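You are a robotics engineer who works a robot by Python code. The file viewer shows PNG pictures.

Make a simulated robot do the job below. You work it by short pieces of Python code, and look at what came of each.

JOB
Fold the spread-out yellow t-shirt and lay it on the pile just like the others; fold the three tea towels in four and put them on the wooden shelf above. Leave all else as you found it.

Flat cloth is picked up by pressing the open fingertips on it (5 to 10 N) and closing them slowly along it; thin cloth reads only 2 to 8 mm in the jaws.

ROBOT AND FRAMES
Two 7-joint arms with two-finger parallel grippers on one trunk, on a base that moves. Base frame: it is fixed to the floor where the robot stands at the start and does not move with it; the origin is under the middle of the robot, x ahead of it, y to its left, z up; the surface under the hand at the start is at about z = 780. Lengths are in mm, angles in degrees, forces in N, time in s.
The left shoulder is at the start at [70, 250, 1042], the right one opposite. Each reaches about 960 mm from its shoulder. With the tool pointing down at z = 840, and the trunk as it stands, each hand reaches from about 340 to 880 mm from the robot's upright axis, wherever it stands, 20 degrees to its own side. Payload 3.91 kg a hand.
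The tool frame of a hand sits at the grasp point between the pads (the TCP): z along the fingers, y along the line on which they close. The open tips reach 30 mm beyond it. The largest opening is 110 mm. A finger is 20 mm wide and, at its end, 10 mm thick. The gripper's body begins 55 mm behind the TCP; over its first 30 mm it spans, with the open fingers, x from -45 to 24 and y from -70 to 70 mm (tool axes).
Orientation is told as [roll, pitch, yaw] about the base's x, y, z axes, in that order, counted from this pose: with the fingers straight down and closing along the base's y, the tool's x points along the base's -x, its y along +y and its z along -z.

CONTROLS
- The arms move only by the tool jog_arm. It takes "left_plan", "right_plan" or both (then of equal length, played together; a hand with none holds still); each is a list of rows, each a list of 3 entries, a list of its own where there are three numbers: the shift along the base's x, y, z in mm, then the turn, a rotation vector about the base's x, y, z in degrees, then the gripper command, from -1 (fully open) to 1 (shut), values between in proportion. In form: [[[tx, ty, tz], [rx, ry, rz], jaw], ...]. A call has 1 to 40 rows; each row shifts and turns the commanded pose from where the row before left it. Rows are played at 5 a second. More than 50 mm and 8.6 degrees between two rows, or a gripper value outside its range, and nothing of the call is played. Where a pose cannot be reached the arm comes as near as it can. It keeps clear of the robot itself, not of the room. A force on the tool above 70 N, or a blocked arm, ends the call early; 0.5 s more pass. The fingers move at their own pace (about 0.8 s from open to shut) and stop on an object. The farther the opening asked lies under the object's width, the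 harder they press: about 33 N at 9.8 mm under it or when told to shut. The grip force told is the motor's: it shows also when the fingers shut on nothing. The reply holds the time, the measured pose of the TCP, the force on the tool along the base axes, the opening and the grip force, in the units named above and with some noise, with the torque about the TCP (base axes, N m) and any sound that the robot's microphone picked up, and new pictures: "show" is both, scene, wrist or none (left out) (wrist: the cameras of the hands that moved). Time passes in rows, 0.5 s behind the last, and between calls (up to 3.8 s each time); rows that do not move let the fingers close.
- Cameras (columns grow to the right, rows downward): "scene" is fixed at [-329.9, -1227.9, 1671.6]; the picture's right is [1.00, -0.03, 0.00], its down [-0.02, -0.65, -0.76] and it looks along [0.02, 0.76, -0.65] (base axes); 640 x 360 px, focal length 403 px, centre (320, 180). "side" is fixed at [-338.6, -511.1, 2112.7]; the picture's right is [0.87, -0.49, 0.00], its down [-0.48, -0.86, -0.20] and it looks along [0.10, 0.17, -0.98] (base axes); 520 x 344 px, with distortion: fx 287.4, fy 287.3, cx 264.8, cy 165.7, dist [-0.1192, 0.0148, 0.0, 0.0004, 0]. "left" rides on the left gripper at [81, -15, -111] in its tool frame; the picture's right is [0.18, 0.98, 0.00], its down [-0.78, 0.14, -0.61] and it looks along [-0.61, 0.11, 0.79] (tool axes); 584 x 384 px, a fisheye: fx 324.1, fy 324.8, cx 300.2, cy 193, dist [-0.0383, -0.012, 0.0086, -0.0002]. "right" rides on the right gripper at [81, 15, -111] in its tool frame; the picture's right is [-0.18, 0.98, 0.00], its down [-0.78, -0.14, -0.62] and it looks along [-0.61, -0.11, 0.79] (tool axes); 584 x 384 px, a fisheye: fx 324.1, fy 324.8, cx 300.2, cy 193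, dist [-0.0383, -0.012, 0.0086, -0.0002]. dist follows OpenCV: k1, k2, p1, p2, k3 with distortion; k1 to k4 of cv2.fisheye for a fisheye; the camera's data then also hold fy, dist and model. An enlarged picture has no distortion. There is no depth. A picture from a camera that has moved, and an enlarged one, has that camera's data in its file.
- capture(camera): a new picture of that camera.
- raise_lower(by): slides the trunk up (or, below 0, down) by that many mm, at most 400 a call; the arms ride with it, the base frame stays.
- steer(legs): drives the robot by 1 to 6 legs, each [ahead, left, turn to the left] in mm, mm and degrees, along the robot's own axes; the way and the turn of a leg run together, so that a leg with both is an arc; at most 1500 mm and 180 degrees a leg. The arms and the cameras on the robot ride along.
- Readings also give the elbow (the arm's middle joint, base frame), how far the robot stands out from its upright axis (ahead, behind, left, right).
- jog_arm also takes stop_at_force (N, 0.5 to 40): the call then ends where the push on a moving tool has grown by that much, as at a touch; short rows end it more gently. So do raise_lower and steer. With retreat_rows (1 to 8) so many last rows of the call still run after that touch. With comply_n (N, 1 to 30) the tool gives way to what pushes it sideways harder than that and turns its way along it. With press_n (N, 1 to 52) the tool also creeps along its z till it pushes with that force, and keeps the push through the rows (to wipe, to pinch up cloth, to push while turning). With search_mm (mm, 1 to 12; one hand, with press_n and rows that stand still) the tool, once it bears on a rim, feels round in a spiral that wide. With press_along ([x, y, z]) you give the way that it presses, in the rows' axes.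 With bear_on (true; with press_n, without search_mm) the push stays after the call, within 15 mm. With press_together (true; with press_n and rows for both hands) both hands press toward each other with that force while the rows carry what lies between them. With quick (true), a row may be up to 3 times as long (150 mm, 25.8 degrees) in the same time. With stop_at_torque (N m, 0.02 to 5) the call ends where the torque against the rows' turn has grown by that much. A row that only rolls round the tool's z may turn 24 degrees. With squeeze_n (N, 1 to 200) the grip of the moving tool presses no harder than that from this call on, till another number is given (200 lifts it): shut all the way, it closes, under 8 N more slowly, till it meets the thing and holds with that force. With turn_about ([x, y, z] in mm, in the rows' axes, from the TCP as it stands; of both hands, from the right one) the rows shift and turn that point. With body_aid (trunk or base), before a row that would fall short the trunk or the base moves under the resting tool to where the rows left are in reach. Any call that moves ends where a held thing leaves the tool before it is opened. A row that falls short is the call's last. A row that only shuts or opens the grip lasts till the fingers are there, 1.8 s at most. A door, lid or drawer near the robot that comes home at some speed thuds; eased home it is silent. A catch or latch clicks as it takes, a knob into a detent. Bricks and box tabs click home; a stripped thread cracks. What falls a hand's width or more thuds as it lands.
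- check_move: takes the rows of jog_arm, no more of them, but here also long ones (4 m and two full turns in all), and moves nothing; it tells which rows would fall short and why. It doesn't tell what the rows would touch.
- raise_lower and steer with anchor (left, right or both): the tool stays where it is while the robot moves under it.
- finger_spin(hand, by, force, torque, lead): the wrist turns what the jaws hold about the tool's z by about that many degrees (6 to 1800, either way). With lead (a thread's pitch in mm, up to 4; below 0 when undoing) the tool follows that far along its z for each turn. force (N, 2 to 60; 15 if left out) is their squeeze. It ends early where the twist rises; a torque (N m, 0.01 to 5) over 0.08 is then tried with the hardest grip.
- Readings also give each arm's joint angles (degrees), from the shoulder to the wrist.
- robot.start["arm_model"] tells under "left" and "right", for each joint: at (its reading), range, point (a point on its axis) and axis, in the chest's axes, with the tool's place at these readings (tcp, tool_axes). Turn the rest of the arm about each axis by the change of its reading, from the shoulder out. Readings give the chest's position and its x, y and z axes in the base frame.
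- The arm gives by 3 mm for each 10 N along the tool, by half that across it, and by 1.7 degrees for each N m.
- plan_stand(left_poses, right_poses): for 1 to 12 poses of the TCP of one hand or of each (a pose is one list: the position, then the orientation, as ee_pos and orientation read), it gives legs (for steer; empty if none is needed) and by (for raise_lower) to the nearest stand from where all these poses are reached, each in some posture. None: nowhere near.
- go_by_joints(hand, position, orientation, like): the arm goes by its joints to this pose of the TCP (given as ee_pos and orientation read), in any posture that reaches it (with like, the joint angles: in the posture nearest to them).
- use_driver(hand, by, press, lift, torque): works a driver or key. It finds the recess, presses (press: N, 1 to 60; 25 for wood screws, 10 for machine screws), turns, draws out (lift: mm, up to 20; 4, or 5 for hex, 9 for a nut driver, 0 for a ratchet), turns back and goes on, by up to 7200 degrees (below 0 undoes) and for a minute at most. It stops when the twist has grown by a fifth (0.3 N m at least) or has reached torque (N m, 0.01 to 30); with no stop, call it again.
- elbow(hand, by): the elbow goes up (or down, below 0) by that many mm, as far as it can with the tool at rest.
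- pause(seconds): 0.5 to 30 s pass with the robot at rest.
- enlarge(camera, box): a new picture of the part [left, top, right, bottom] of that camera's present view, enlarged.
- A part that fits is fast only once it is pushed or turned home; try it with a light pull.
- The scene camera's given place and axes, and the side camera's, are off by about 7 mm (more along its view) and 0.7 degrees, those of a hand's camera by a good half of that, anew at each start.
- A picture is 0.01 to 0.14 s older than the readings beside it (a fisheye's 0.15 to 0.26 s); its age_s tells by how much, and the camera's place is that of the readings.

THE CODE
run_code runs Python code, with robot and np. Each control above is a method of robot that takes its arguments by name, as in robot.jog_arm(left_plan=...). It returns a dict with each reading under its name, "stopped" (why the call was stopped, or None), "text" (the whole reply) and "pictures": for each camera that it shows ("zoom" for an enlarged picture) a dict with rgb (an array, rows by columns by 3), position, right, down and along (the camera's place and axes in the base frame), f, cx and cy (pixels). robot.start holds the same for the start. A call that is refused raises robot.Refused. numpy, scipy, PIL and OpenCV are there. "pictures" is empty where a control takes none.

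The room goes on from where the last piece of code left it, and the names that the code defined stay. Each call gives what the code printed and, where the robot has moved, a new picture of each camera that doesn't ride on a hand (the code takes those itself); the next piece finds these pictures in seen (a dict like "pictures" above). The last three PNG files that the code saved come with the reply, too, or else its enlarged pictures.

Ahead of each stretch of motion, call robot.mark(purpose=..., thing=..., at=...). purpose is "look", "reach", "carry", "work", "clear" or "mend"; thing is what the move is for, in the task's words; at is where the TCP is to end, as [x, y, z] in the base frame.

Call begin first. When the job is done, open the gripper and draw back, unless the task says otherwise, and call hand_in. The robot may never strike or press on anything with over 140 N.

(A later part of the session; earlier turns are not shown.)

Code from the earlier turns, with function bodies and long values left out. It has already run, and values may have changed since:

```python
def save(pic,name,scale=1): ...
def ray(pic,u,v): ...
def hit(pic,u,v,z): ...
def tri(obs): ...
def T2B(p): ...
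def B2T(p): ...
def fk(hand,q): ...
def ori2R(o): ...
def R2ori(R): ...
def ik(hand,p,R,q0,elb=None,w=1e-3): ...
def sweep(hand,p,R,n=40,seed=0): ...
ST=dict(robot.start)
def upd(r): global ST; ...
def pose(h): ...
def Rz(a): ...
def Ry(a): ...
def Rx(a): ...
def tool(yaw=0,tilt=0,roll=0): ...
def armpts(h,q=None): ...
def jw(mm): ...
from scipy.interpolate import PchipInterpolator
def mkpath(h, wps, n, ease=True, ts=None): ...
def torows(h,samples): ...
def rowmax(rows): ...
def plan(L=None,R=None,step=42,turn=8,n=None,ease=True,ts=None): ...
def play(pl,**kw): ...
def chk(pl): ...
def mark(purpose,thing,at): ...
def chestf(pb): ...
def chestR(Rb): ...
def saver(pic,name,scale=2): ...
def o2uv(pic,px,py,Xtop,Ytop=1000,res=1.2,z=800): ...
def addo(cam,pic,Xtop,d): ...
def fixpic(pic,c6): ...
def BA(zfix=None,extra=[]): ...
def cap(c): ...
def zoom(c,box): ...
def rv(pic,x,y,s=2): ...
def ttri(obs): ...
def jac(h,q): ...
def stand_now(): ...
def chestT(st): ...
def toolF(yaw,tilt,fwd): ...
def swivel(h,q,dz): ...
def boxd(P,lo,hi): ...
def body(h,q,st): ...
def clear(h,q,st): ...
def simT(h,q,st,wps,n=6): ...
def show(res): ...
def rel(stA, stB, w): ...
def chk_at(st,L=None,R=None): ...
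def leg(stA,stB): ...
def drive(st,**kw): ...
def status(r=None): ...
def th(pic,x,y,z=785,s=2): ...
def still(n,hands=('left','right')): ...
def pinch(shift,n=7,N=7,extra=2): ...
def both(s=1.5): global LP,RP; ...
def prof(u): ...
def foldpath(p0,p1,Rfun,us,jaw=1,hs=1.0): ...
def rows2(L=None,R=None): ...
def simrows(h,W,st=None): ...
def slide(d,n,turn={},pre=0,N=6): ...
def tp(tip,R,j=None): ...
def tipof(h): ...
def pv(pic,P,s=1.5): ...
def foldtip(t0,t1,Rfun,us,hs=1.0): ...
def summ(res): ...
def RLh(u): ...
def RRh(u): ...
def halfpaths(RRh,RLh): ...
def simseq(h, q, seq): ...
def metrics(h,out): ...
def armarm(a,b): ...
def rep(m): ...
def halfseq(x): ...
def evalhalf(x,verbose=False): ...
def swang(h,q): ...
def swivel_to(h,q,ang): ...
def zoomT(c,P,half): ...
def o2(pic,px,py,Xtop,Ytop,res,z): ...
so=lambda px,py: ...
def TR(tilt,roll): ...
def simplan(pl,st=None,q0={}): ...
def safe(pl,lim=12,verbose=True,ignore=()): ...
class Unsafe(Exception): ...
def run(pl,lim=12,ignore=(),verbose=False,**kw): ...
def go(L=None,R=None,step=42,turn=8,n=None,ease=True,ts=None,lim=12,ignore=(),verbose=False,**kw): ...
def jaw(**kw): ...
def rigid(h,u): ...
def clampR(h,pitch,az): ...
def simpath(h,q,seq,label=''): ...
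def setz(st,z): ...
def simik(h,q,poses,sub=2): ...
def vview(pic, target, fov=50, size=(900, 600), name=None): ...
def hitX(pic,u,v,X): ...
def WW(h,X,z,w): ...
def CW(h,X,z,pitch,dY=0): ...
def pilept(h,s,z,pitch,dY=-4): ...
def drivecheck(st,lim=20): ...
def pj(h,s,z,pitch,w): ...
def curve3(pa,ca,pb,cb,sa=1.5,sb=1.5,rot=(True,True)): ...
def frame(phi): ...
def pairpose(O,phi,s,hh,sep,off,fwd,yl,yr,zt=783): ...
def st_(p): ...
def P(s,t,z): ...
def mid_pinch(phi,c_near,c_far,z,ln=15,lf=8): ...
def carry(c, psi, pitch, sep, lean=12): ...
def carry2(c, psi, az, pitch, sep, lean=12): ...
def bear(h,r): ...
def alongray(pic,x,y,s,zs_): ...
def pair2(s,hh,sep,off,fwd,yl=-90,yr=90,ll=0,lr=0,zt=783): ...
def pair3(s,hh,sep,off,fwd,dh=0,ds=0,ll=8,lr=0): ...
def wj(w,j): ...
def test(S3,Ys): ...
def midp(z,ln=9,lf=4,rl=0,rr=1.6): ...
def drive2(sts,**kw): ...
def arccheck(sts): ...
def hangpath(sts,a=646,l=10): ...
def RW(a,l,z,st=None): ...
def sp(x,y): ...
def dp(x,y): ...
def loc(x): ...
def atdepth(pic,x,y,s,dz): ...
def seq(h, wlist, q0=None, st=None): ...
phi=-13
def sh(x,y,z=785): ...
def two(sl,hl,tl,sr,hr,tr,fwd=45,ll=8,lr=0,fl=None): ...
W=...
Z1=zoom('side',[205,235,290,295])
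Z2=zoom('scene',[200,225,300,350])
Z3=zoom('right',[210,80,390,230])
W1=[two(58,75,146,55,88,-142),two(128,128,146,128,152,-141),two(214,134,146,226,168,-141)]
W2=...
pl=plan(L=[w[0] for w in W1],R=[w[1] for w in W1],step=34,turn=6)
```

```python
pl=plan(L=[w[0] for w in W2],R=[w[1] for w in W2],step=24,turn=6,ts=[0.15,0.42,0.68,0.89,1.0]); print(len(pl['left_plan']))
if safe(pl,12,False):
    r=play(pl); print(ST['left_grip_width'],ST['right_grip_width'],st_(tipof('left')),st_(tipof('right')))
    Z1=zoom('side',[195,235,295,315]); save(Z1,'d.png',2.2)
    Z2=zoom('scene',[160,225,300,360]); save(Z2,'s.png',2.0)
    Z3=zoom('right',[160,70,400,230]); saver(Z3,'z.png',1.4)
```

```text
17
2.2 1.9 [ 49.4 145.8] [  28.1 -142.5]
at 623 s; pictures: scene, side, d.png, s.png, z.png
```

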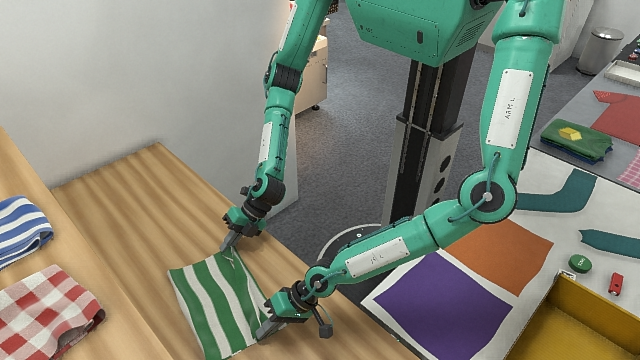

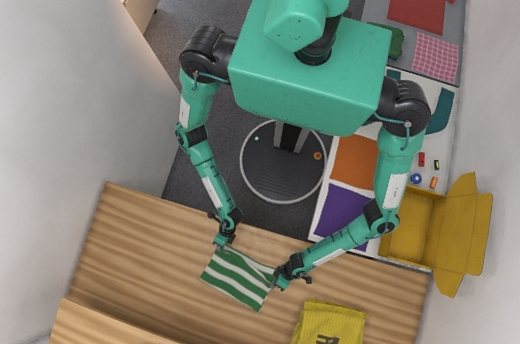

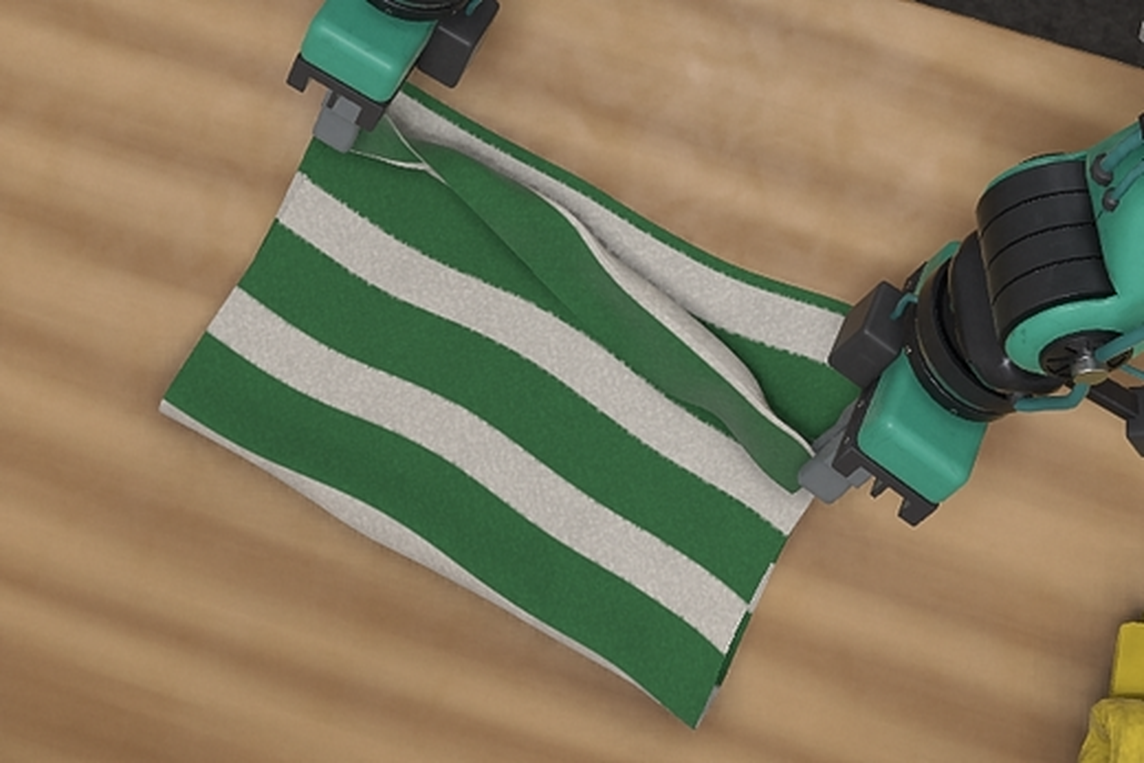

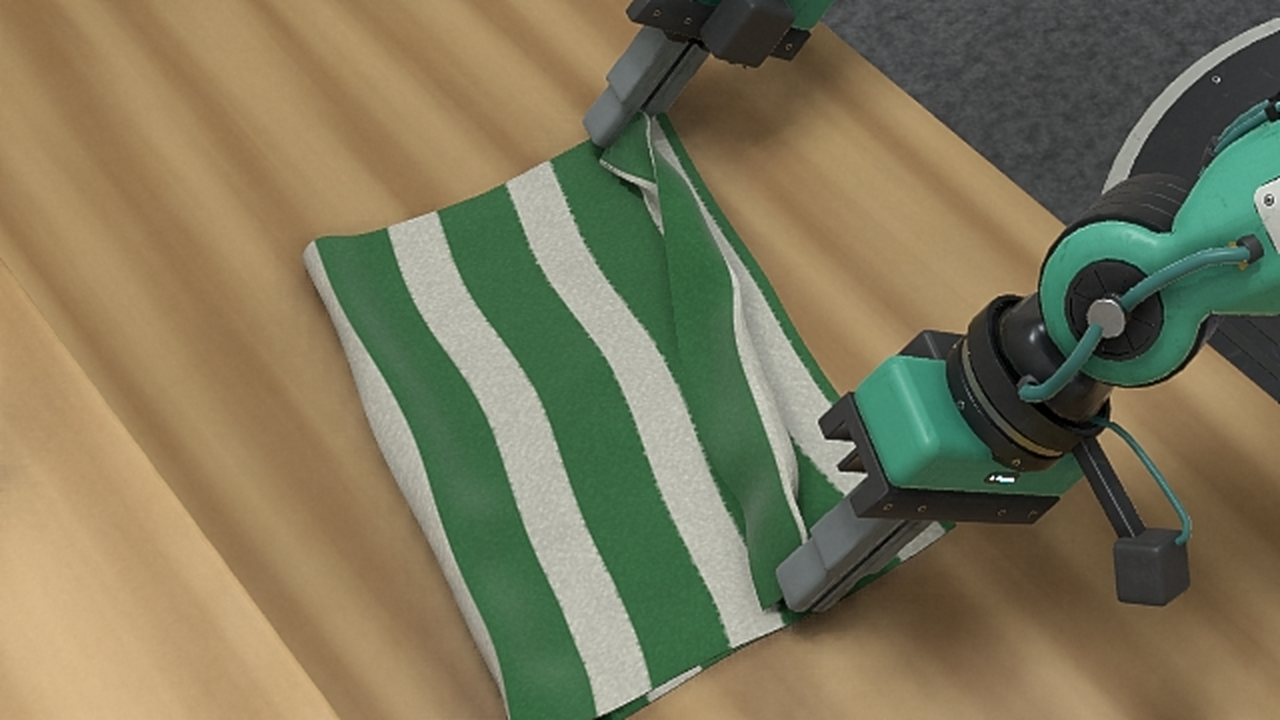

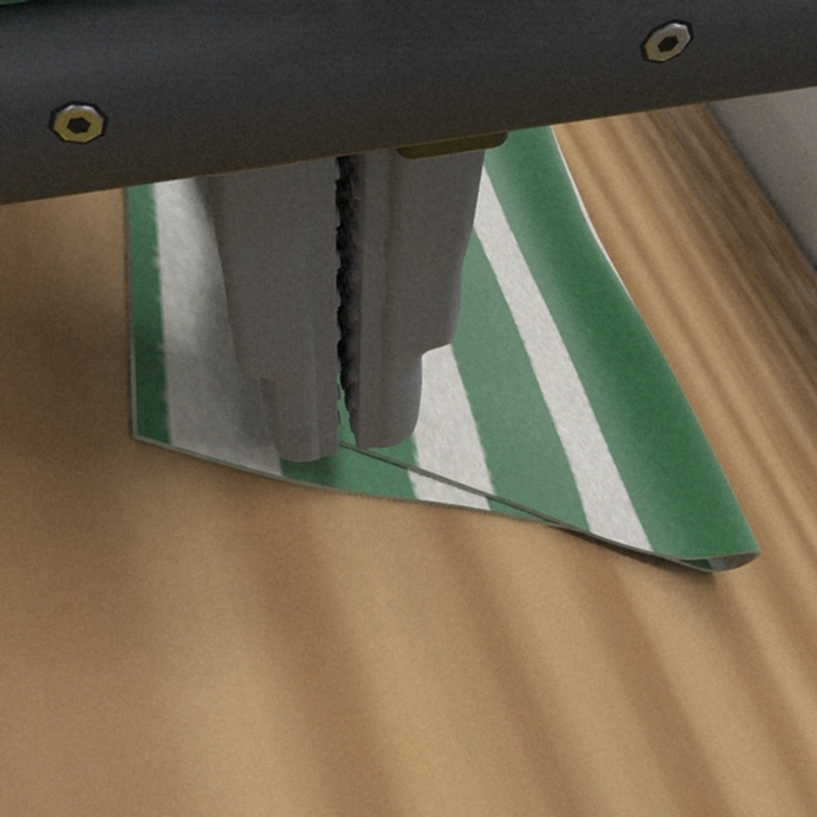

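```python
def s1(x,y,z=787): return np.round(st_(B2T(hit(Z1,x/2.2,y/2.2,z))),1)
for nm,q in [('R w2a',(302,173)),('R w2b',(278,218)),('R w3a',(238,287)),('R w3b',(207,332)),('R fold',(160,408)),('L w2b',(787,535)),('L w3a',(750,605)),('L w3b',(727,653)),('L fold',(697,728)),('mid w2a',(560,318)),('mid lower edge',(640,222)),('mid fold',(400,555)),('L lower w5a',(773,565))]: print(nm,s1(*q))
Z4=zoom('left',[200,60,440,230]); saver(Z4,'z.png',1.4)
```

```text
R w2a [  59.6 -150.4]
R w2b [  83.8 -149.8]
R w3a [ 121.4 -150.1]
R w3b [ 146.9 -152.5]
R fold [ 188.4 -154.1]
L w2b [ 89.3 142.6]
L w3a [125.8 142.4]
L w3b [150.  143.2]
L fold [186.1 146.9]
mid w2a [56.3 -3.7]
mid lower edge [-2.3  8.4]
mid fold [188.9 -16.9]
L lower w5a [104.5 143.3]
at 623 s; pictures: z.png
```

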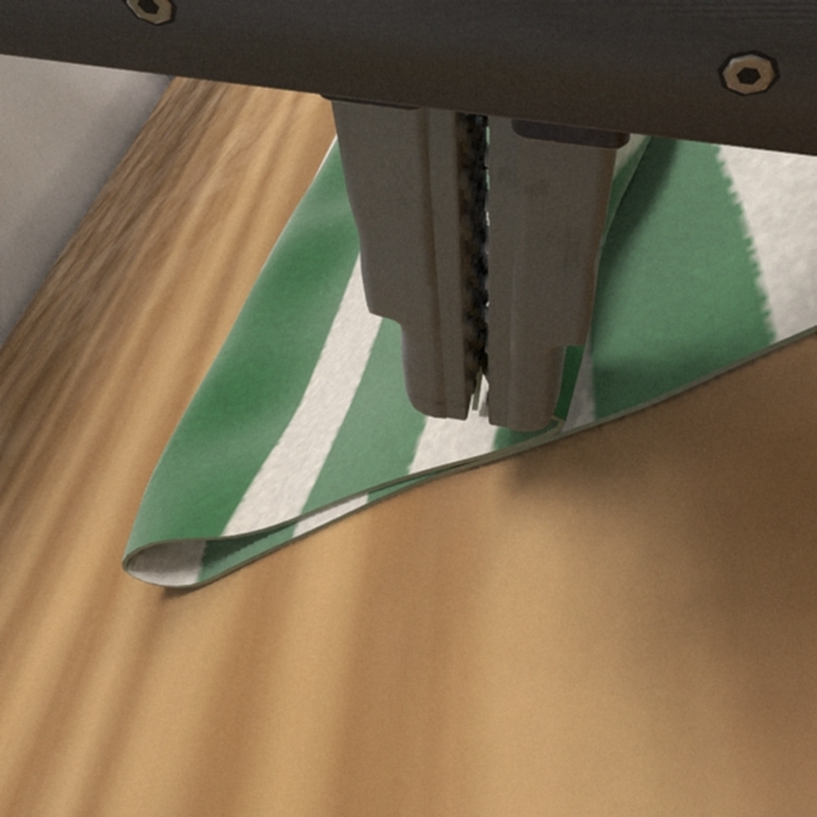

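```python
a,b=two(50,20,150,24,15,-141); a2,b2=two(46,28,200,0,15,-142); a3,b3=two(30,75,225,-2,15,-143)
Lw=[(a[0],a[1],jw(20)),(a2[0],a2[1],jw(22)),(a3[0],a3[1],jw(30))]; Rw=[b,b2,b3]
mark('clear','green striped tea towel',a3[0])
r=go(L=Lw,R=Rw,n=9,ts=[0.36,0.72,1.0],ease=False,verbose=True)
print(ST['left_grip_width'],ST['right_grip_width'],st_(tipof('left')),st_(tipof('right')))
Z1=zoom('side',[195,235,295,315]); save(Z1,'d.png',2.2)
Z2=zoom('scene',[160,225,300,360]); save(Z2,'s.png',2.0)
```

```text
left {'err': np.float64(0.3), 'cl': {'table': 31}, 'jm': [101, 43, 68, 53, 149, 95, 140]} qend [40, 34, -79, 70, 15, -20, -32]
right {'err': np.float64(0.1), 'cl': {'table': 29}, 'jm': [79, 39, 94, 69, 138, 62, 162]} qend [13, 18, -53, 75, -26, -53, -9]
arm-arm 203
30.2 1.9 [ 30.1 225.4] [  -1.4 -142.4]
at 625 s; pictures: scene, side, d.png, s.png
```

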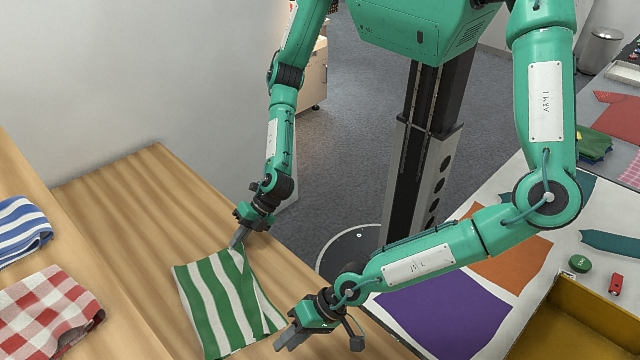

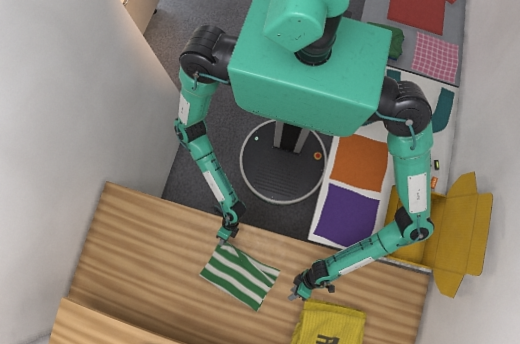

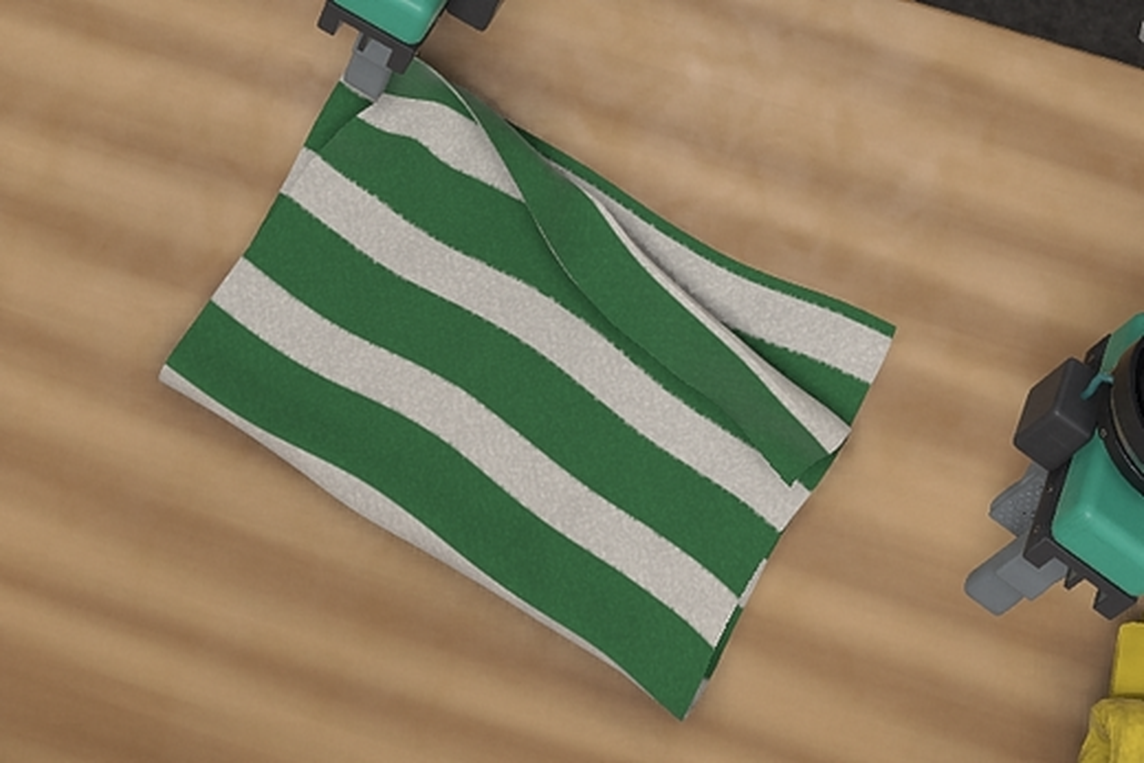

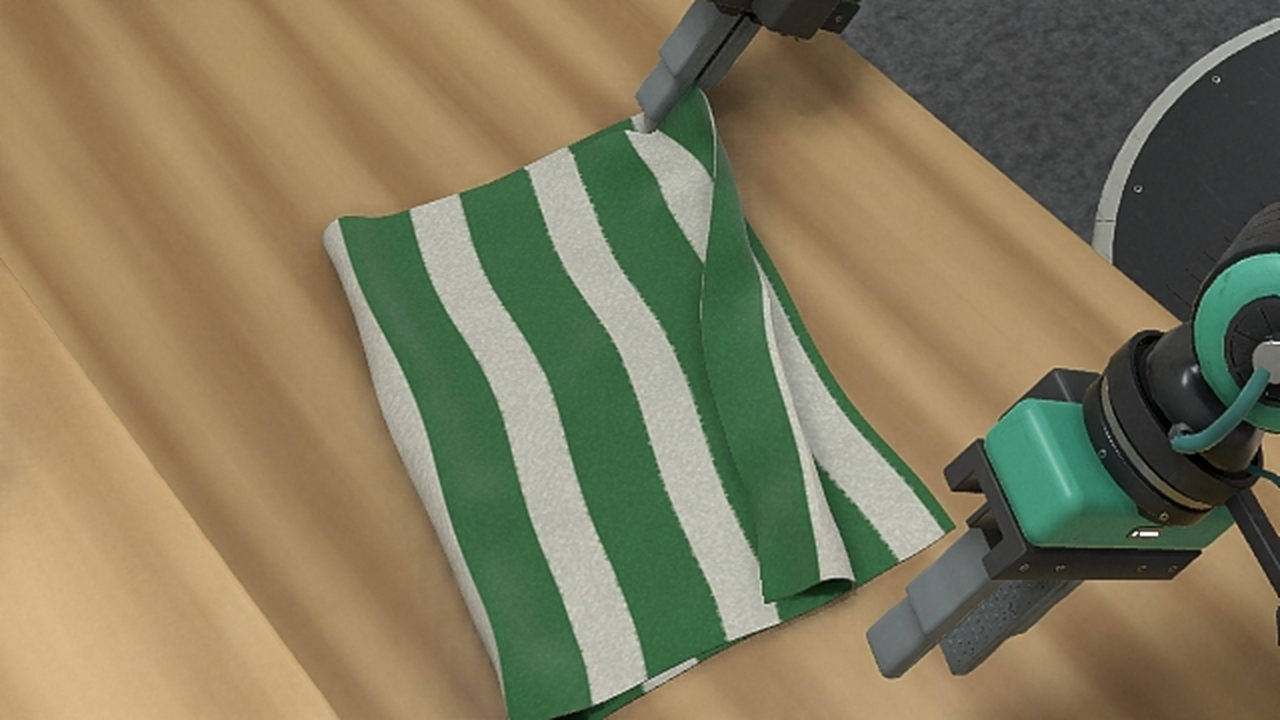

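```python
Z1=zoom('side',[195,235,295,315]); save(Z1,'d.png',2.2)
Z2=zoom('scene',[225,290,305,360]); save(Z2,'s.png',2.0)
LP=cap('left'); saver(LP,'l.png',1.5)
```

```text
at 625 s; pictures: d.png, s.png, l.png
```

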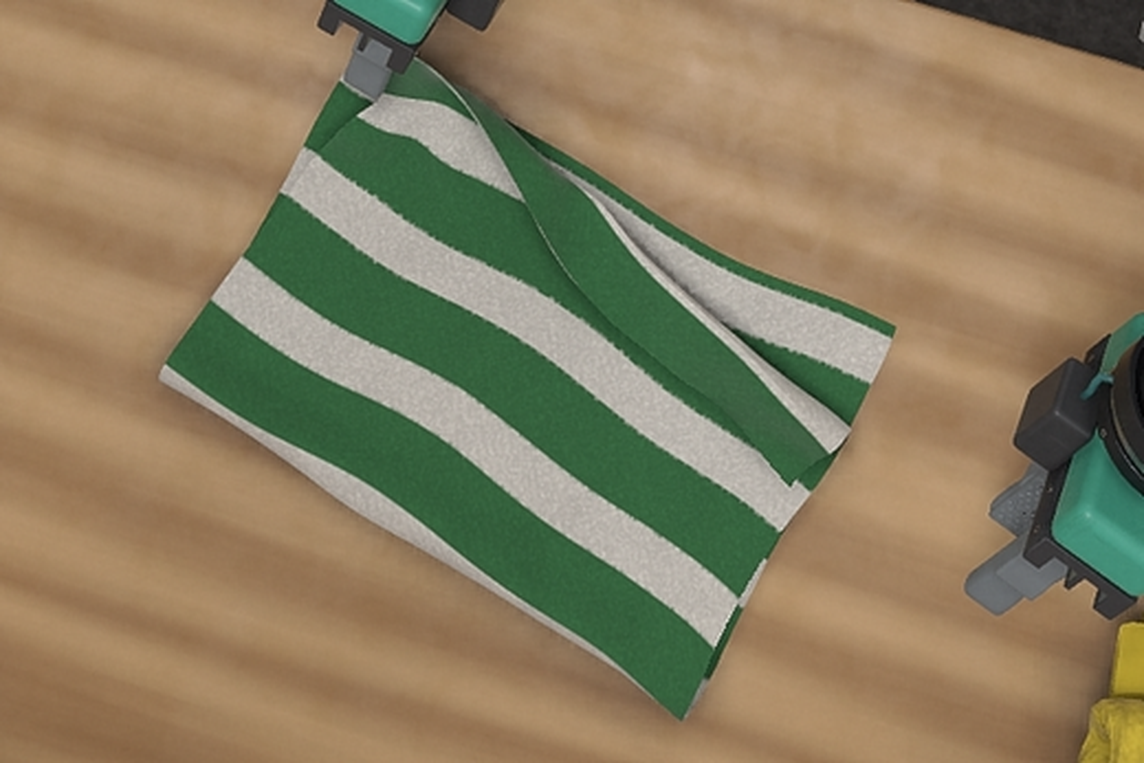

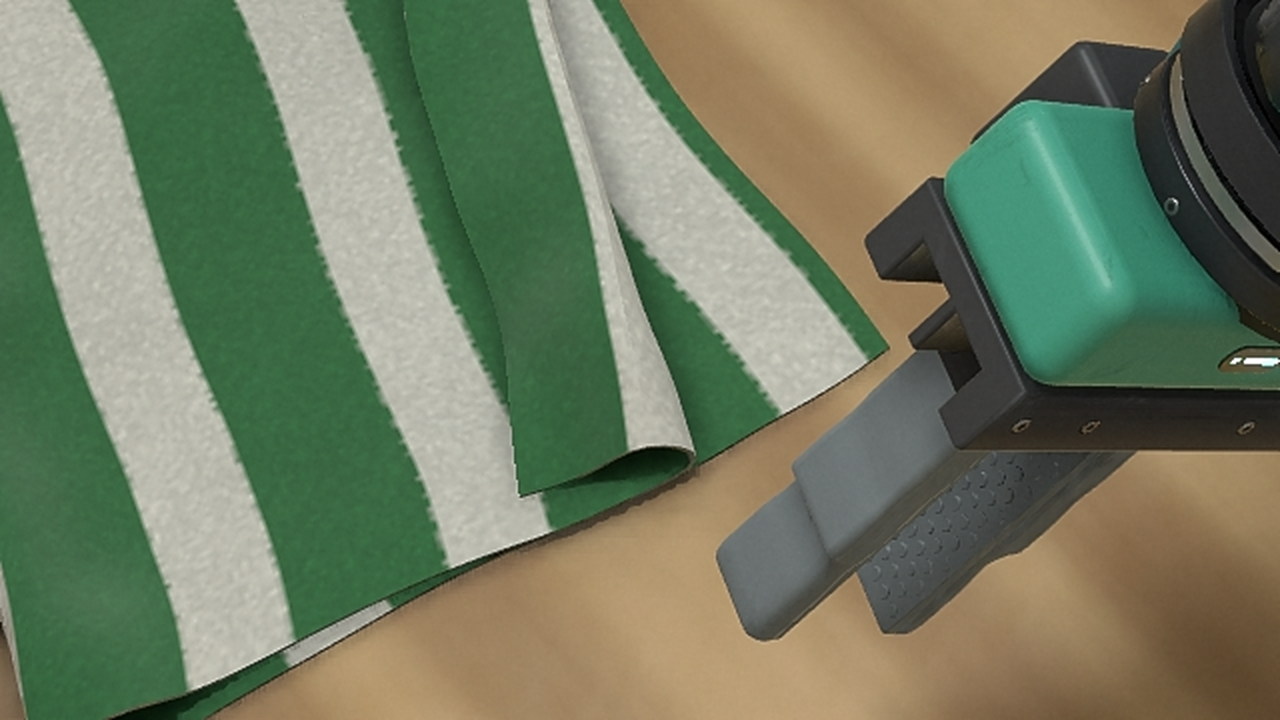

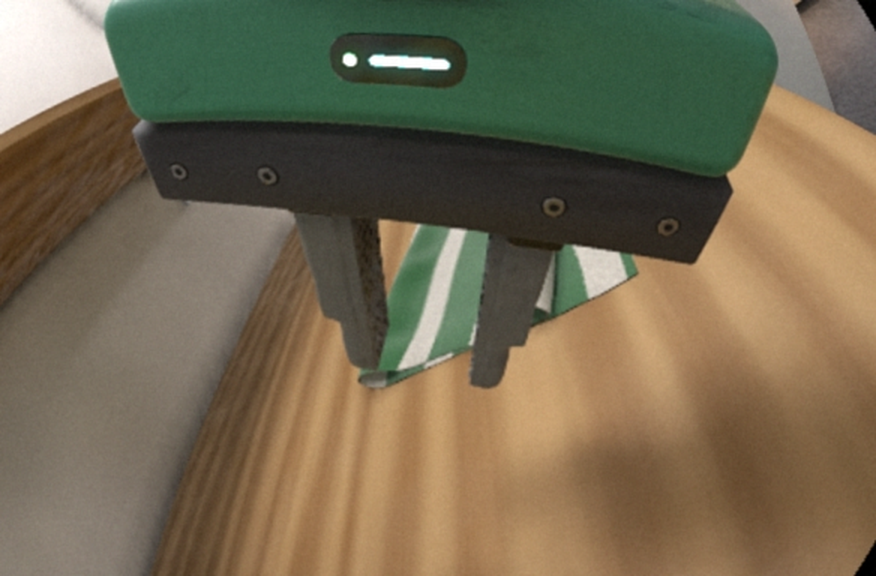

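```python
def qat(h,stB,n=8):
    stA=np.array(stand_now()); stB=np.array(stB,float); p,R_=pose(h); q=np.array(ST[h+'_joint angles'],float)
    for k in np.arange(1,n+1)/n:
        st=stA+(stB-stA)*k; A,c=chestT(st); x=simik(h,q,[(A.T@(p-c),A.T@R_)],sub=3)[0]; q=x[0]
    return q
def trial(st,sign,Ys=-290,pt=52,verbose=True):
    cm=P(90,0,790); ps=phi+90*sign; sep=150
    Ws=[carry(cm+[0,0,60],ps,0,sep,6),carry(cm,ps,0,sep,6),carry(cm+[0,0,170],ps,0,sep,6),
        carry2([900,-20,1070],ps*0.55,-15,18,sep,6),carry2([930,-170,1200],ps*0.2,-15,38,sep,6),carry([985,Ys+20,1320],0,50,sep,6),carry([1100,Ys,1335],0,pt+3,sep,6),carry([1265,Ys,1315],0,pt+3,sep,6),
        carry([1230,Ys,1258],0,pt,sep,6),carry([1175,Ys,1205],0,pt-3,sep,6),carry([1120,Ys,1160],0,45,sep,6)]
    Ms=[]
    for i,h in enumerate(('left','right')):
        m=seq(h,[w[i] for w in Ws],q0=qat(h,st),st=list(st)); Ms.append(m); print('  ',h,rep(m),'wall',int(m['cl']['wall']),np.round(m['q']).astype(int).tolist())
    return Ms
for st,sg in [((380,60,-15,1471),-1),((400,40,-12,1471),-1),((400,70,-20,1471),-1),((380,60,-15,1471),1),((400,100,-20,1471),1)]:
    print(st,sg); trial(st,sg)
```

```text
(380, 60, -15, 1471) -1
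   left {'err': np.float64(0.3), 'cl': {'shelf': -4}, 'jm': [57, 16, 41, 32, 88, 14, 45]} wall 414 [72, 0, -87, 65, 28, -73, -4]
   right {'err': np.float64(0.3), 'cl': {'shelf': 45, 'table': 37, 'chest': -16}, 'jm': [62, 3, 82, 20, 118, 11, 76]} wall 85 [46, 26, -34, 77, 42, -60, -84]
(400, 40, -12, 1471) -1
   left {'err': np.float64(0.3), 'cl': {'shelf': -4}, 'jm': [57, 17, 38, 29, 88, 13, 46]} wall 414 [72, 0, -88, 69, 28, -75, -3]
   right {'err': np.float64(0.3), 'cl': {'shelf': 45, 'table': 37, 'chest': -15}, 'jm': [60, 3, 82, 14, 119, 10, 84]} wall 60 [40, 30, -31, 86, 40, -63, -79]
(400, 70, -20, 1471) -1
   left {'err': np.float64(0.3), 'cl': {'shelf': -4}, 'jm': [45, 25, 49, 26, 94, 6, 50]} wall 414 [67, 6, -79, 72, 21, -80, -5]
   right {'err': np.float64(0.3), 'cl': {'shelf': 45, 'table': 37, 'chest': -15}, 'jm': [60, 3, 80, 20, 117, 11, 74]} wall 98 [47, 22, -36, 75, 43, -60, -86]
(380, 60, -15, 1471) 1
   left {'err': np.float64(0.3), 'cl': {'shelf': 45}, 'jm': [51, 12, 88, 20, 140, 6, 138]} wall 414 [56, -5, -58, 65, 4, -78, -23]
   right {'err': np.float64(27.3), 'cl': {'shelf': 6, 'wall': 18, 'table': 38}, 'jm': [68, 6, 57, 26, 100, 29, 41]} wall 18 [58, 36, -60, 77, 54, -49, -71]
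(400, 100, -20, 1471) 1
   left {'err': np.float64(0.1), 'cl': {'shelf': 45}, 'jm': [45, 14, 91, 19, 133, 3, 136]} wall 414 [52, -6, -50, 66, -4, -82, -25]
   right {'err': np.float64(14.6), 'cl': {'shelf': 6, 'table': 38}, 'jm': [69, 4, 57, 24, 99, 28, 38]} wall 60 [57, 31, -56, 72, 56, -50, -80]
at 625 s; pictures: none, as the robot has not moved
```

```python
def trial2(S1,S2,Ys=-290,pt=50,hold=(600,-20,1320)):
    cm=P(90,0,790); ps=phi+90; sep=150
    c3=RW(*hold,S1)
    Ws=[carry(cm+[0,0,60],ps,0,sep,6),carry(cm,ps,0,sep,6),carry(cm+[-12,0,165],ps,0,sep,6),
        carry2(cm+[0,10,280],ps*0.55,S1[2],16,sep,6),carry2([c3[0]-40,c3[1]-30,1200],ps*0.2+S1[2],S1[2],34,sep,6),carry(c3,S1[2],pt,sep,6)]
    W2=[carry([1110,Ys+20,1330],S2[2]/2,pt+3,sep,6),carry([1265,Ys,1315],0,pt+3,sep,6),carry([1230,Ys,1258],0,pt,sep,6),carry([1175,Ys,1205],0,pt-3,sep,6),carry([1120,Ys,1160],0,45,sep,6)]
    for i,h in enumerate(('left','right')):
        m=seq(h,[w[i] for w in Ws],q0=qat(h,S1),st=list(S1)); print('  1',h,rep(m),'wall',int(m['cl']['wall']),np.round(m['q']).astype(int).tolist())
        m=seq(h,[w[i] for w in W2],q0=m['q'],st=list(S2)); print('  2',h,rep(m),'wall',int(m['cl']['wall']),np.round(m['q']).astype(int).tolist())
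for S1,S2 in [((360,205,-2,1471),(420,-20,-14,1471)),((340,205,-4,1471),(420,10,-20,1471)),((320,200,-6,1471),(400,-40,-14,1471))]:
    print(S1,S2); trial2(S1,S2)
```

```text
(360, 205, -2, 1471) (420, -20, -14, 1471)
  1 left {'err': np.float64(0.1), 'cl': {'chest': -2}, 'jm': [72, 11, 81, 20, 150, 8, 134]} wall 698 [47, 17, -46, 124, 14, -105, -38]
  2 left {'err': np.float64(0.3), 'cl': {'shelf': 45}, 'jm': [105, 23, 94, 26, 152, 12, 134]} wall 414 [46, 3, -53, 85, 0, -86, -27]
  1 right {'err': np.float64(0.3), 'cl': {'shelf': 19, 'table': 38}, 'jm': [63, 36, 62, 18, 97, 20, 43]} wall 276 [63, 34, -62, 126, 29, -95, -20]
  2 right {'err': np.float64(0.2), 'cl': {'shelf': 45, 'wall': -1}, 'jm': [97, 46, 84, 21, 113, 26, 104]} wall -1 [56, 37, -63, 91, 43, -54, -54]
(340, 205, -4, 1471) (420, 10, -20, 1471)
  1 left {'err': np.float64(0.1), 'cl': {'chest': -1}, 'jm': [75, 13, 82, 20, 149, 9, 136]} wall 698 [49, 18, -47, 124, 15, -104, -36]
  2 left {'err': np.float64(0.2), 'cl': {'shelf': 45}, 'jm': [105, 28, 95, 26, 150, 13, 136]} wall 414 [46, 7, -52, 86, 0, -89, -24]
  1 right {'err': np.float64(0.3), 'cl': {'shelf': 19, 'table': 38}, 'jm': [66, 30, 61, 18, 96, 21, 37]} wall 269 [64, 34, -63, 126, 30, -94, -20]
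  2 right {'err': np.float64(0.2), 'cl': {'shelf': 45, 'wall': 23}, 'jm': [94, 38, 81, 22, 107, 26, 95]} wall 23 [59, 31, -66, 84, 47, -51, -61]
(320, 200, -6, 1471) (400, -40, -14, 1471)
  1 left {'err': np.float64(0.1), 'cl': {'chest': 4}, 'jm': [77, 15, 84, 20, 147, 9, 137]} wall 698 [50, 19, -49, 124, 17, -104, -35]
  2 left {'err': np.float64(0.2), 'cl': {'shelf': 45}, 'jm': [103, 26, 93, 26, 149, 14, 135]} wall 414 [48, 7, -54, 85, 4, -84, -27]
  1 right {'err': np.float64(0.3), 'cl': {'shelf': 19, 'table': 38}, 'jm': [70, 20, 62, 18, 94, 21, 28]} wall 252 [64, 34, -63, 126, 30, -94, -19]
  2 right {'err': np.float64(0.2), 'cl': {'shelf': 45, 'wall': -8}, 'jm': [95, 42, 82, 22, 113, 26, 104]} wall -8 [58, 34, -65, 88, 42, -53, -53]
at 625 s; pictures: none, as the robot has not moved
```

```python
def trial3(S1,S2,Ys=-285,pt=50,hold=(620,-40,1320)):
    cm=P(90,0,790); ps=phi-90; sep=150
    c3=RW(*hold,S1)
    Ws=[carry(cm+[0,0,60],ps,0,sep,6),carry(cm,ps,0,sep,6),carry(cm+[-20,0,160],ps+8,0,sep,6),
        carry2(cm+[-10,-30,270],ps*0.55,S1[2],18,sep,6),carry2([c3[0]-50,c3[1]+30,1200],ps*0.2+S1[2]*.7,S1[2],36,sep,6),carry(c3,S1[2],pt,sep,6)]
    W2=[carry([1110,Ys+20,1330],S2[2]/2,pt+3,sep,6),carry([1265,Ys,1315],0,pt+3,sep,6),carry([1230,Ys,1258],0,pt,sep,6),carry([1175,Ys,1205],0,pt-3,sep,6),carry([1120,Ys,1160],0,45,sep,6)]
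    for i,h in enumerate(('left','right')):
        m=seq(h,[w[i] for w in Ws],q0=qat(h,S1),st=list(S1)); print('  1',h,rep(m),'wall',int(m['cl']['wall']),np.round(m['q']).astype(int).tolist())
        m=seq(h,[w[i] for w in W2],q0=m['q'],st=list(S2)); print('  2',h,rep(m),'wall',int(m['cl']['wall']),np.round(m['q']).astype(int).tolist())
for S1,S2 in [((340,90,-10,1471),(420,20,-16,1471)),((320,120,-12,1471),(420,20,-16,1471)),((330,140,-14,1471),(400,30,-18,1471)),((350,120,-14,1471),(350,120,-14,1471)),((370,110,-14,1471),(370,110,-14,1471))]:
    print(S1,S2); trial3(S1,S2)
```

```text
(340, 90, -10, 1471) (420, 20, -16, 1471)
  1 left {'err': np.float64(0.2), 'cl': {'shelf': 20}, 'jm': [76, 29, 36, 25, 78, 31, 32]} wall 659 [89, 29, -90, 119, 39, -84, 0]
  2 left {'err': np.float64(0.2), 'cl': {'shelf': 45}, 'jm': [81, 30, 52, 30, 126, 32, 161]} wall 419 [77, 9, -95, 81, 32, -77, 6]
  1 right {'err': np.float64(0.2), 'cl': {'table': 37, 'chest': -14}, 'jm': [66, 4, 87, 18, 128, 11, 123]} wall 249 [41, 19, -34, 124, 15, -102, -49]
  2 right {'err': np.float64(0.3), 'cl': {'shelf': 45}, 'jm': [105, 34, 115, 23, 127, 17, 85]} wall 126 [39, 23, -30, 88, 35, -66, -79]
(320, 120, -12, 1471) (420, 20, -16, 1471)
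  1 left {'err': np.float64(0.3), 'cl': {'shelf': 19}, 'jm': [78, 25, 39, 25, 77, 31, 27]} wall 659 [87, 29, -89, 119, 38, -84, -1]
  2 left {'err': np.float64(0.2), 'cl': {'shelf': 45}, 'jm': [82, 30, 53, 30, 127, 31, 160]} wall 419 [76, 10, -94, 81, 31, -78, 5]
  1 right {'err': np.float64(0.2), 'cl': {'table': 37, 'chest': -17}, 'jm': [69, 4, 87, 17, 131, 11, 121]} wall 281 [40, 17, -33, 124, 14, -103, -51]
  2 right {'err': np.float64(0.3), 'cl': {'shelf': 45}, 'jm': [105, 33, 116, 23, 128, 17, 84]} wall 135 [39, 21, -29, 88, 34, -67, -81]
(330, 140, -14, 1471) (400, 30, -18, 1471)
  1 left {'err': np.float64(0.2), 'cl': {'shelf': 19}, 'jm': [75, 27, 43, 25, 81, 28, 31]} wall 659 [83, 29, -84, 119, 36, -87, -4]
  2 left {'err': np.float64(0.3), 'cl': {'shelf': 45}, 'jm': [85, 30, 58, 31, 129, 29, 156]} wall 419 [73, 11, -89, 79, 28, -78, 1]
  1 right {'err': np.float64(0.2), 'cl': {'table': 37, 'chest': -13}, 'jm': [68, 5, 87, 17, 132, 11, 122]} wall 290 [40, 17, -33, 124, 14, -102, -50]
  2 right {'err': np.float64(0.3), 'cl': {'shelf': 45}, 'jm': [103, 29, 116, 25, 126, 17, 79]} wall 148 [43, 18, -31, 81, 35, -65, -84]
(350, 120, -14, 1471) (350, 120, -14, 1471)
  1 left {'err': np.float64(0.3), 'cl': {'shelf': 19}, 'jm': [70, 32, 43, 25, 85, 27, 37]} wall 653 [81, 29, -82, 119, 35, -88, -6]
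  2 left {'err': np.float64(48.6), 'cl': {'shelf': 45}, 'jm': [78, 4, 39, 21, 104, 28, 147]} wall 419 [77, -13, -93, 41, 37, -62, -8]
  1 right {'err': np.float64(0.1), 'cl': {'table': 37, 'chest': -14}, 'jm': [65, 4, 86, 17, 129, 11, 120]} wall 276 [40, 16, -32, 124, 13, -103, -52]
  2 right {'err': np.float64(0.2), 'cl': {'shelf': 45}, 'jm': [88, 30, 118, 11, 117, 16, 53]} wall 183 [47, 22, -22, 65, 42, -61, -98]
(370, 110, -14, 1471) (370, 110, -14, 1471)
  1 left {'err': np.float64(0.2), 'cl': {'shelf': 19}, 'jm': [66, 35, 43, 25, 88, 26, 42]} wall 643 [79, 29, -80, 119, 34, -89, -8]
  2 left {'err': np.float64(26.4), 'cl': {'shelf': 45}, 'jm': [84, 6, 52, 21, 121, 27, 142]} wall 419 [77, -10, -95, 50, 36, -66, -4]
  1 right {'err': np.float64(0.1), 'cl': {'table': 37, 'chest': -13}, 'jm': [62, 3, 85, 17, 127, 11, 120]} wall 270 [39, 16, -31, 124, 13, -103, -52]
  2 right {'err': np.float64(0.2), 'cl': {'shelf': 45}, 'jm': [97, 34, 118, 23, 121, 16, 65]} wall 183 [44, 23, -22, 71, 41, -63, -95]
at 625 s; pictures: none, as the robot has not moved
```

```python
S1=(335,205,-5,1471)
for h in('left','right'):
    q=qat(h,S1); m=metrics(h,[(q,list(S1),0,True)]); print(h,np.round(q).astype(int).tolist(),rep(m))
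for S2 in [(440,70,-26,1471),(450,90,-28,1471),(430,80,-24,1471),(460,110,-30,1471)]:
    print(S2); trial2(S1,S2,Ys=-285,hold=(640,0,1320))
```

```text
left [15, 39, -65, 96, -12, -38, -18] {'err': 0, 'cl': {}, 'jm': [81, 62, 82, 48, 152, 77, 154]}
right [-2, 31, -55, 93, -34, -53, -2] {'err': 0, 'cl': {'table': 30}, 'jm': [64, 54, 92, 51, 130, 62, 170]}
(440, 70, -26, 1471)
  1 left {'err': np.float64(0.1), 'cl': {'chest': 0}, 'jm': [75, 14, 83, 25, 146, 11, 133]} wall 698 [50, 20, -45, 119, 18, -99, -39]
  2 left {'err': np.float64(0.3), 'cl': {'shelf': 45}, 'jm': [106, 30, 95, 31, 149, 17, 134]} wall 419 [46, 7, -52, 86, -2, -92, -20]
  1 right {'err': np.float64(0.3), 'cl': {'shelf': 19, 'table': 38}, 'jm': [68, 27, 61, 25, 96, 24, 34]} wall 285 [65, 30, -64, 119, 29, -91, -22]
  2 right {'err': np.float64(0.3), 'cl': {'shelf': 45}, 'jm': [93, 33, 81, 30, 100, 30, 84]} wall 77 [61, 28, -66, 78, 54, -49, -71]
(450, 90, -28, 1471)
  1 left {'err': np.float64(0.1), 'cl': {'chest': 0}, 'jm': [75, 14, 83, 25, 146, 11, 133]} wall 698 [50, 20, -45, 119, 18, -99, -39]
  2 left {'err': np.float64(0.3), 'cl': {'shelf': 45}, 'jm': [106, 29, 95, 31, 150, 17, 135]} wall 419 [46, 6, -52, 86, -2, -93, -19]
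  1 right {'err': np.float64(0.3), 'cl': {'shelf': 19, 'table': 38}, 'jm': [68, 27, 61, 25, 96, 24, 34]} wall 285 [65, 30, -64, 119, 29, -91, -22]
  2 right {'err': np.float64(0.3), 'cl': {'shelf': 45}, 'jm': [92, 31, 81, 30, 97, 31, 80]} wall 92 [61, 27, -66, 77, 56, -48, -75]
(430, 80, -24, 1471)
  1 left {'err': np.float64(0.1), 'cl': {'chest': 0}, 'jm': [75, 14, 83, 25, 146, 11, 133]} wall 698 [50, 20, -45, 119, 18, -99, -39]
  2 left {'err': np.float64(0.2), 'cl': {'shelf': 45}, 'jm': [103, 25, 94, 31, 149, 17, 134]} wall 419 [48, 3, -53, 81, -1, -89, -21]
  1 right {'err': np.float64(0.3), 'cl': {'shelf': 19, 'table': 38}, 'jm': [68, 27, 61, 25, 96, 24, 34]} wall 285 [65, 30, -64, 119, 29, -91, -22]
  2 right {'err': np.float64(0.3), 'cl': {'shelf': 45}, 'jm': [93, 34, 82, 29, 99, 30, 82]} wall 83 [61, 30, -65, 77, 55, -48, -72]
(460, 110, -30, 1471)
  1 left {'err': np.float64(0.1), 'cl': {'chest': 0}, 'jm': [75, 14, 83, 25, 146, 11, 133]} wall 698 [50, 20, -45, 119, 18, -99, -39]
  2 left {'err': np.float64(0.3), 'cl': {'shelf': 42}, 'jm': [106, 29, 95, 31, 150, 16, 135]} wall 419 [46, 6, -52, 85, -3, -94, -18]
  1 right {'err': np.float64(0.3), 'cl': {'shelf': 19, 'table': 38}, 'jm': [68, 27, 61, 25, 96, 24, 34]} wall 285 [65, 30, -64, 119, 29, -91, -22]
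  2 right {'err': np.float64(0.2), 'cl': {'shelf': 45}, 'jm': [92, 30, 81, 30, 95, 31, 76]} wall 107 [62, 26, -66, 75, 59, -48, -79]
at 625 s; pictures: none, as the robot has not moved
```

```python
mark('work','green striped tea towel',pose('right')[0])
r=drive(S1,anchor='both'); status(r)
Z1=zoom('side',[195,235,295,315]); save(Z1,'d.png',2.2)
Z2=zoom('scene',[160,225,300,360]); save(Z2,'s.png',2.0)
print(st_(tipof('left')),st_(tipof('right')),tipof('right'))
```

```text
stopped: None
t 629.8 stand [337.9, 209.0, -4.9, 1471.0]
left p [840.4 325.9 879.1] z [0.65, -0.29, -0.7] y [0.69, -0.16, 0.7] w 30.2 gf 0.1 F [ 0.4 -0.6 -0.8] elb [542, 675, 1161] q [16, 38, -66, 96, -12, -39, -18]
right p [725.1 -30.1 819.6] z [0.69, -0.16, -0.71] y [-0.69, 0.16, -0.7] w 1.9 gf 32.5 F [ 0.8  0.5 -0.5] elb [366, -242, 1121] q [-2, 31, -55, 93, -34, -53, -2]
[ 31.9 225. ] [  -0.  -143.5] [745.7 -34.8 798.3]
at 630 s; pictures: scene, side, d.png, s.png
```

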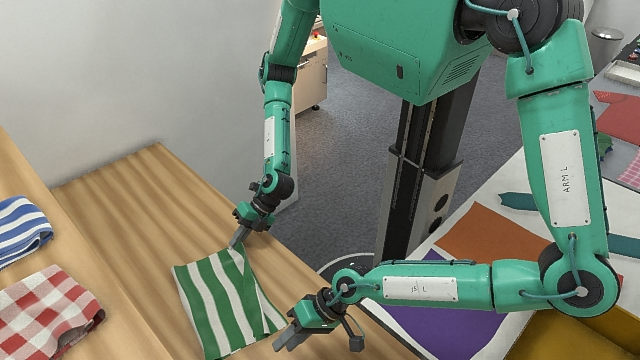

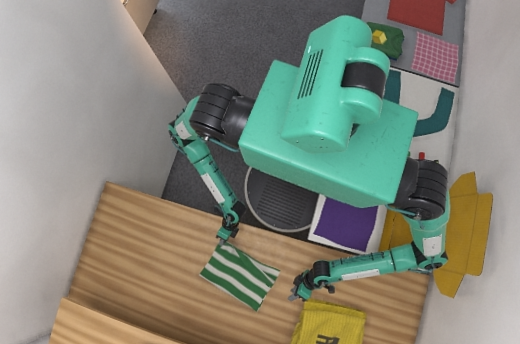

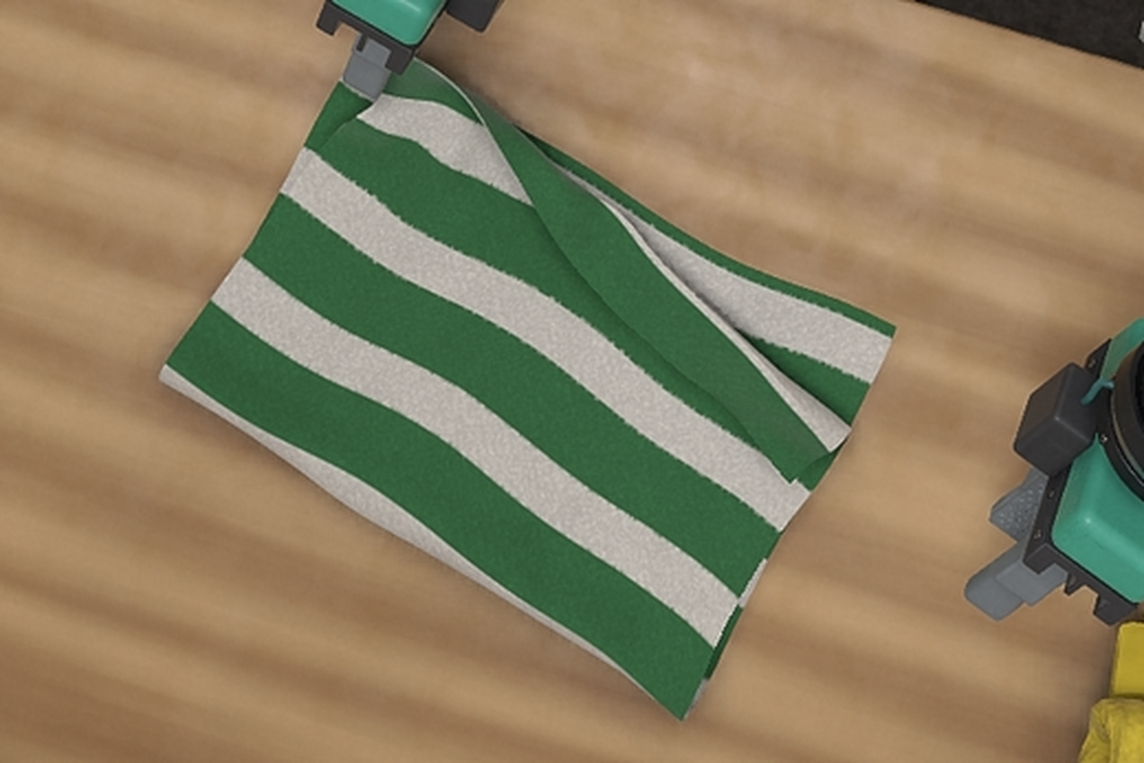

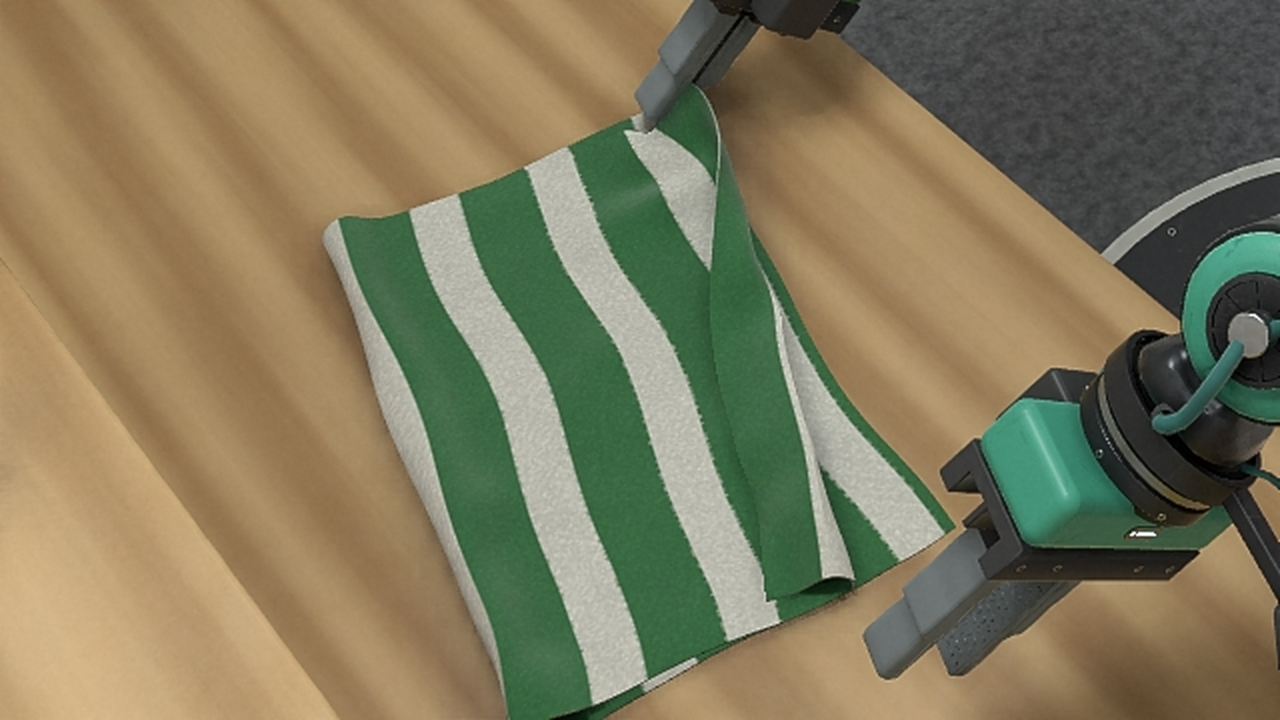

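```python
ca=[(790,484),(757,440),(720,400),(660,355),(600,298),(560,245),(530,200)]
cb=[(767,600),(760,545),(742,500),(727,440),(715,380),(710,300),(714,220),(719,150)]
def c3(pa,ca,sa,pb,cb,sb):
    def dens(c,n=200):
        c=np.array(c,float); dd=np.r_[0,np.cumsum(np.linalg.norm(np.diff(c,axis=0),axis=1))]; return PchipInterpolator(dd,c)(np.linspace(0,dd[-1],n))
    A=[ray(pa,p[0]/sa,p[1]/sa) for p in dens(ca,9)]; B=[ray(pb,p[0]/sb,p[1]/sb) for p in dens(cb)]
    for oa,da in A:
        es=[];ps=[]
        for ob,db in B:
            n=np.cross(da,db); es.append((ob-oa)@n/np.linalg.norm(n)); t=np.linalg.lstsq(np.c_[da,-db],ob-oa,rcond=None)[0]; ps.append(B2T(oa+t[0]*da))
        i=int(np.argmin(np.abs(es))); print(np.round(st_(ps[i])),round(ps[i][2],1),round(es[i],1))
c3(Z1,ca,2.2,Z2,cb,2.0)
for nm,a,b in [('A',(896,327),(953,528)),('v0',(790,484),(767,600)),('w2b L',(781,531),(727,641)),('w3a L',(740,600),(647,679)),('w1 top',(831,453),(822,579))]:
    q,er=ttri([(Z1,a[0]/2.2,a[1]/2.2),(Z2,b[0]/2,b[1]/2)]); print(nm,np.round(st_(q),1),round(q[2],1),er)
for nm,q in [('crease L',(849,437)),('crease',(780,372)),('crease',(735,330)),('crease',(680,280))]: print(nm,s1(*q,792))
```

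```text
[ 68. 132.] 790.5 -1.0
[ 63. 114.] 768.0 -0.0
[56. 92.] 765.2 -0.1
[54. 68.] 760.2 -0.1
[49. 44.] 771.4 0.0
[44. 21.] 776.8 -0.0
[16. -3.] 903.3 -0.0
[ 15. -23.] 854.1 0.0
[  9. -44.] 830.4 0.0
A [-18.8 142.6] 783.7 [1.8 1.8]
v0 [ 68.1 132. ] 790.5 [0.5 0.5]
w2b L [ 89.8 138.7] 788.3 [0.9 0.9]
w3a L [125.8 136.5] 790.1 [0.4 0.4]
w1 top [ 44.8 141.2] 799.8 [1. 1.]
crease L [ 34.5 146.7]
crease [ 24.7 102.8]
crease [18.4 74.1]
crease [11.2 39. ]
at 630 s; pictures: none, as the robot has not moved
```

```python
RS=Rz(phi-10)@tool(0,2)
w=[tp(P(70,140,850),Rz(phi)@toolF(-50,4,22),jw(10)),tp(P(90,86,812),RS,1.0),tp(P(90,84,791),RS,1.0)]
mark('work','green striped tea towel',P(0,100,825))
r=go(L=w,step=34,verbose=True,ts=[0.48,0.88,1.0])
r=play(still(3,('left',)),press_n=2.0,press_along=[0,0,-1])
print(tipof('left'),st_(tipof('left')),B2T(ST['left_force']),ST['left_grip_width'])
LP=cap('left'); saver(LP,'l.png',1.5)
Z4=zoom('left',[220,50,400,200]); saver(Z4,'z.png',1.3)
```

```text
left {'err': np.float64(0.3), 'cl': {'chest': 47}, 'jm': [82, 21, 81, 48, 149, 37, 152]} qend [25, -2, -43, 56, 15, -75, 19]
[884.6 166.9 788.2] [90.  84.3] [ 0.2 -0.3 -0.6] 0.0
at 635 s; pictures: scene, side, l.png, z.png
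```

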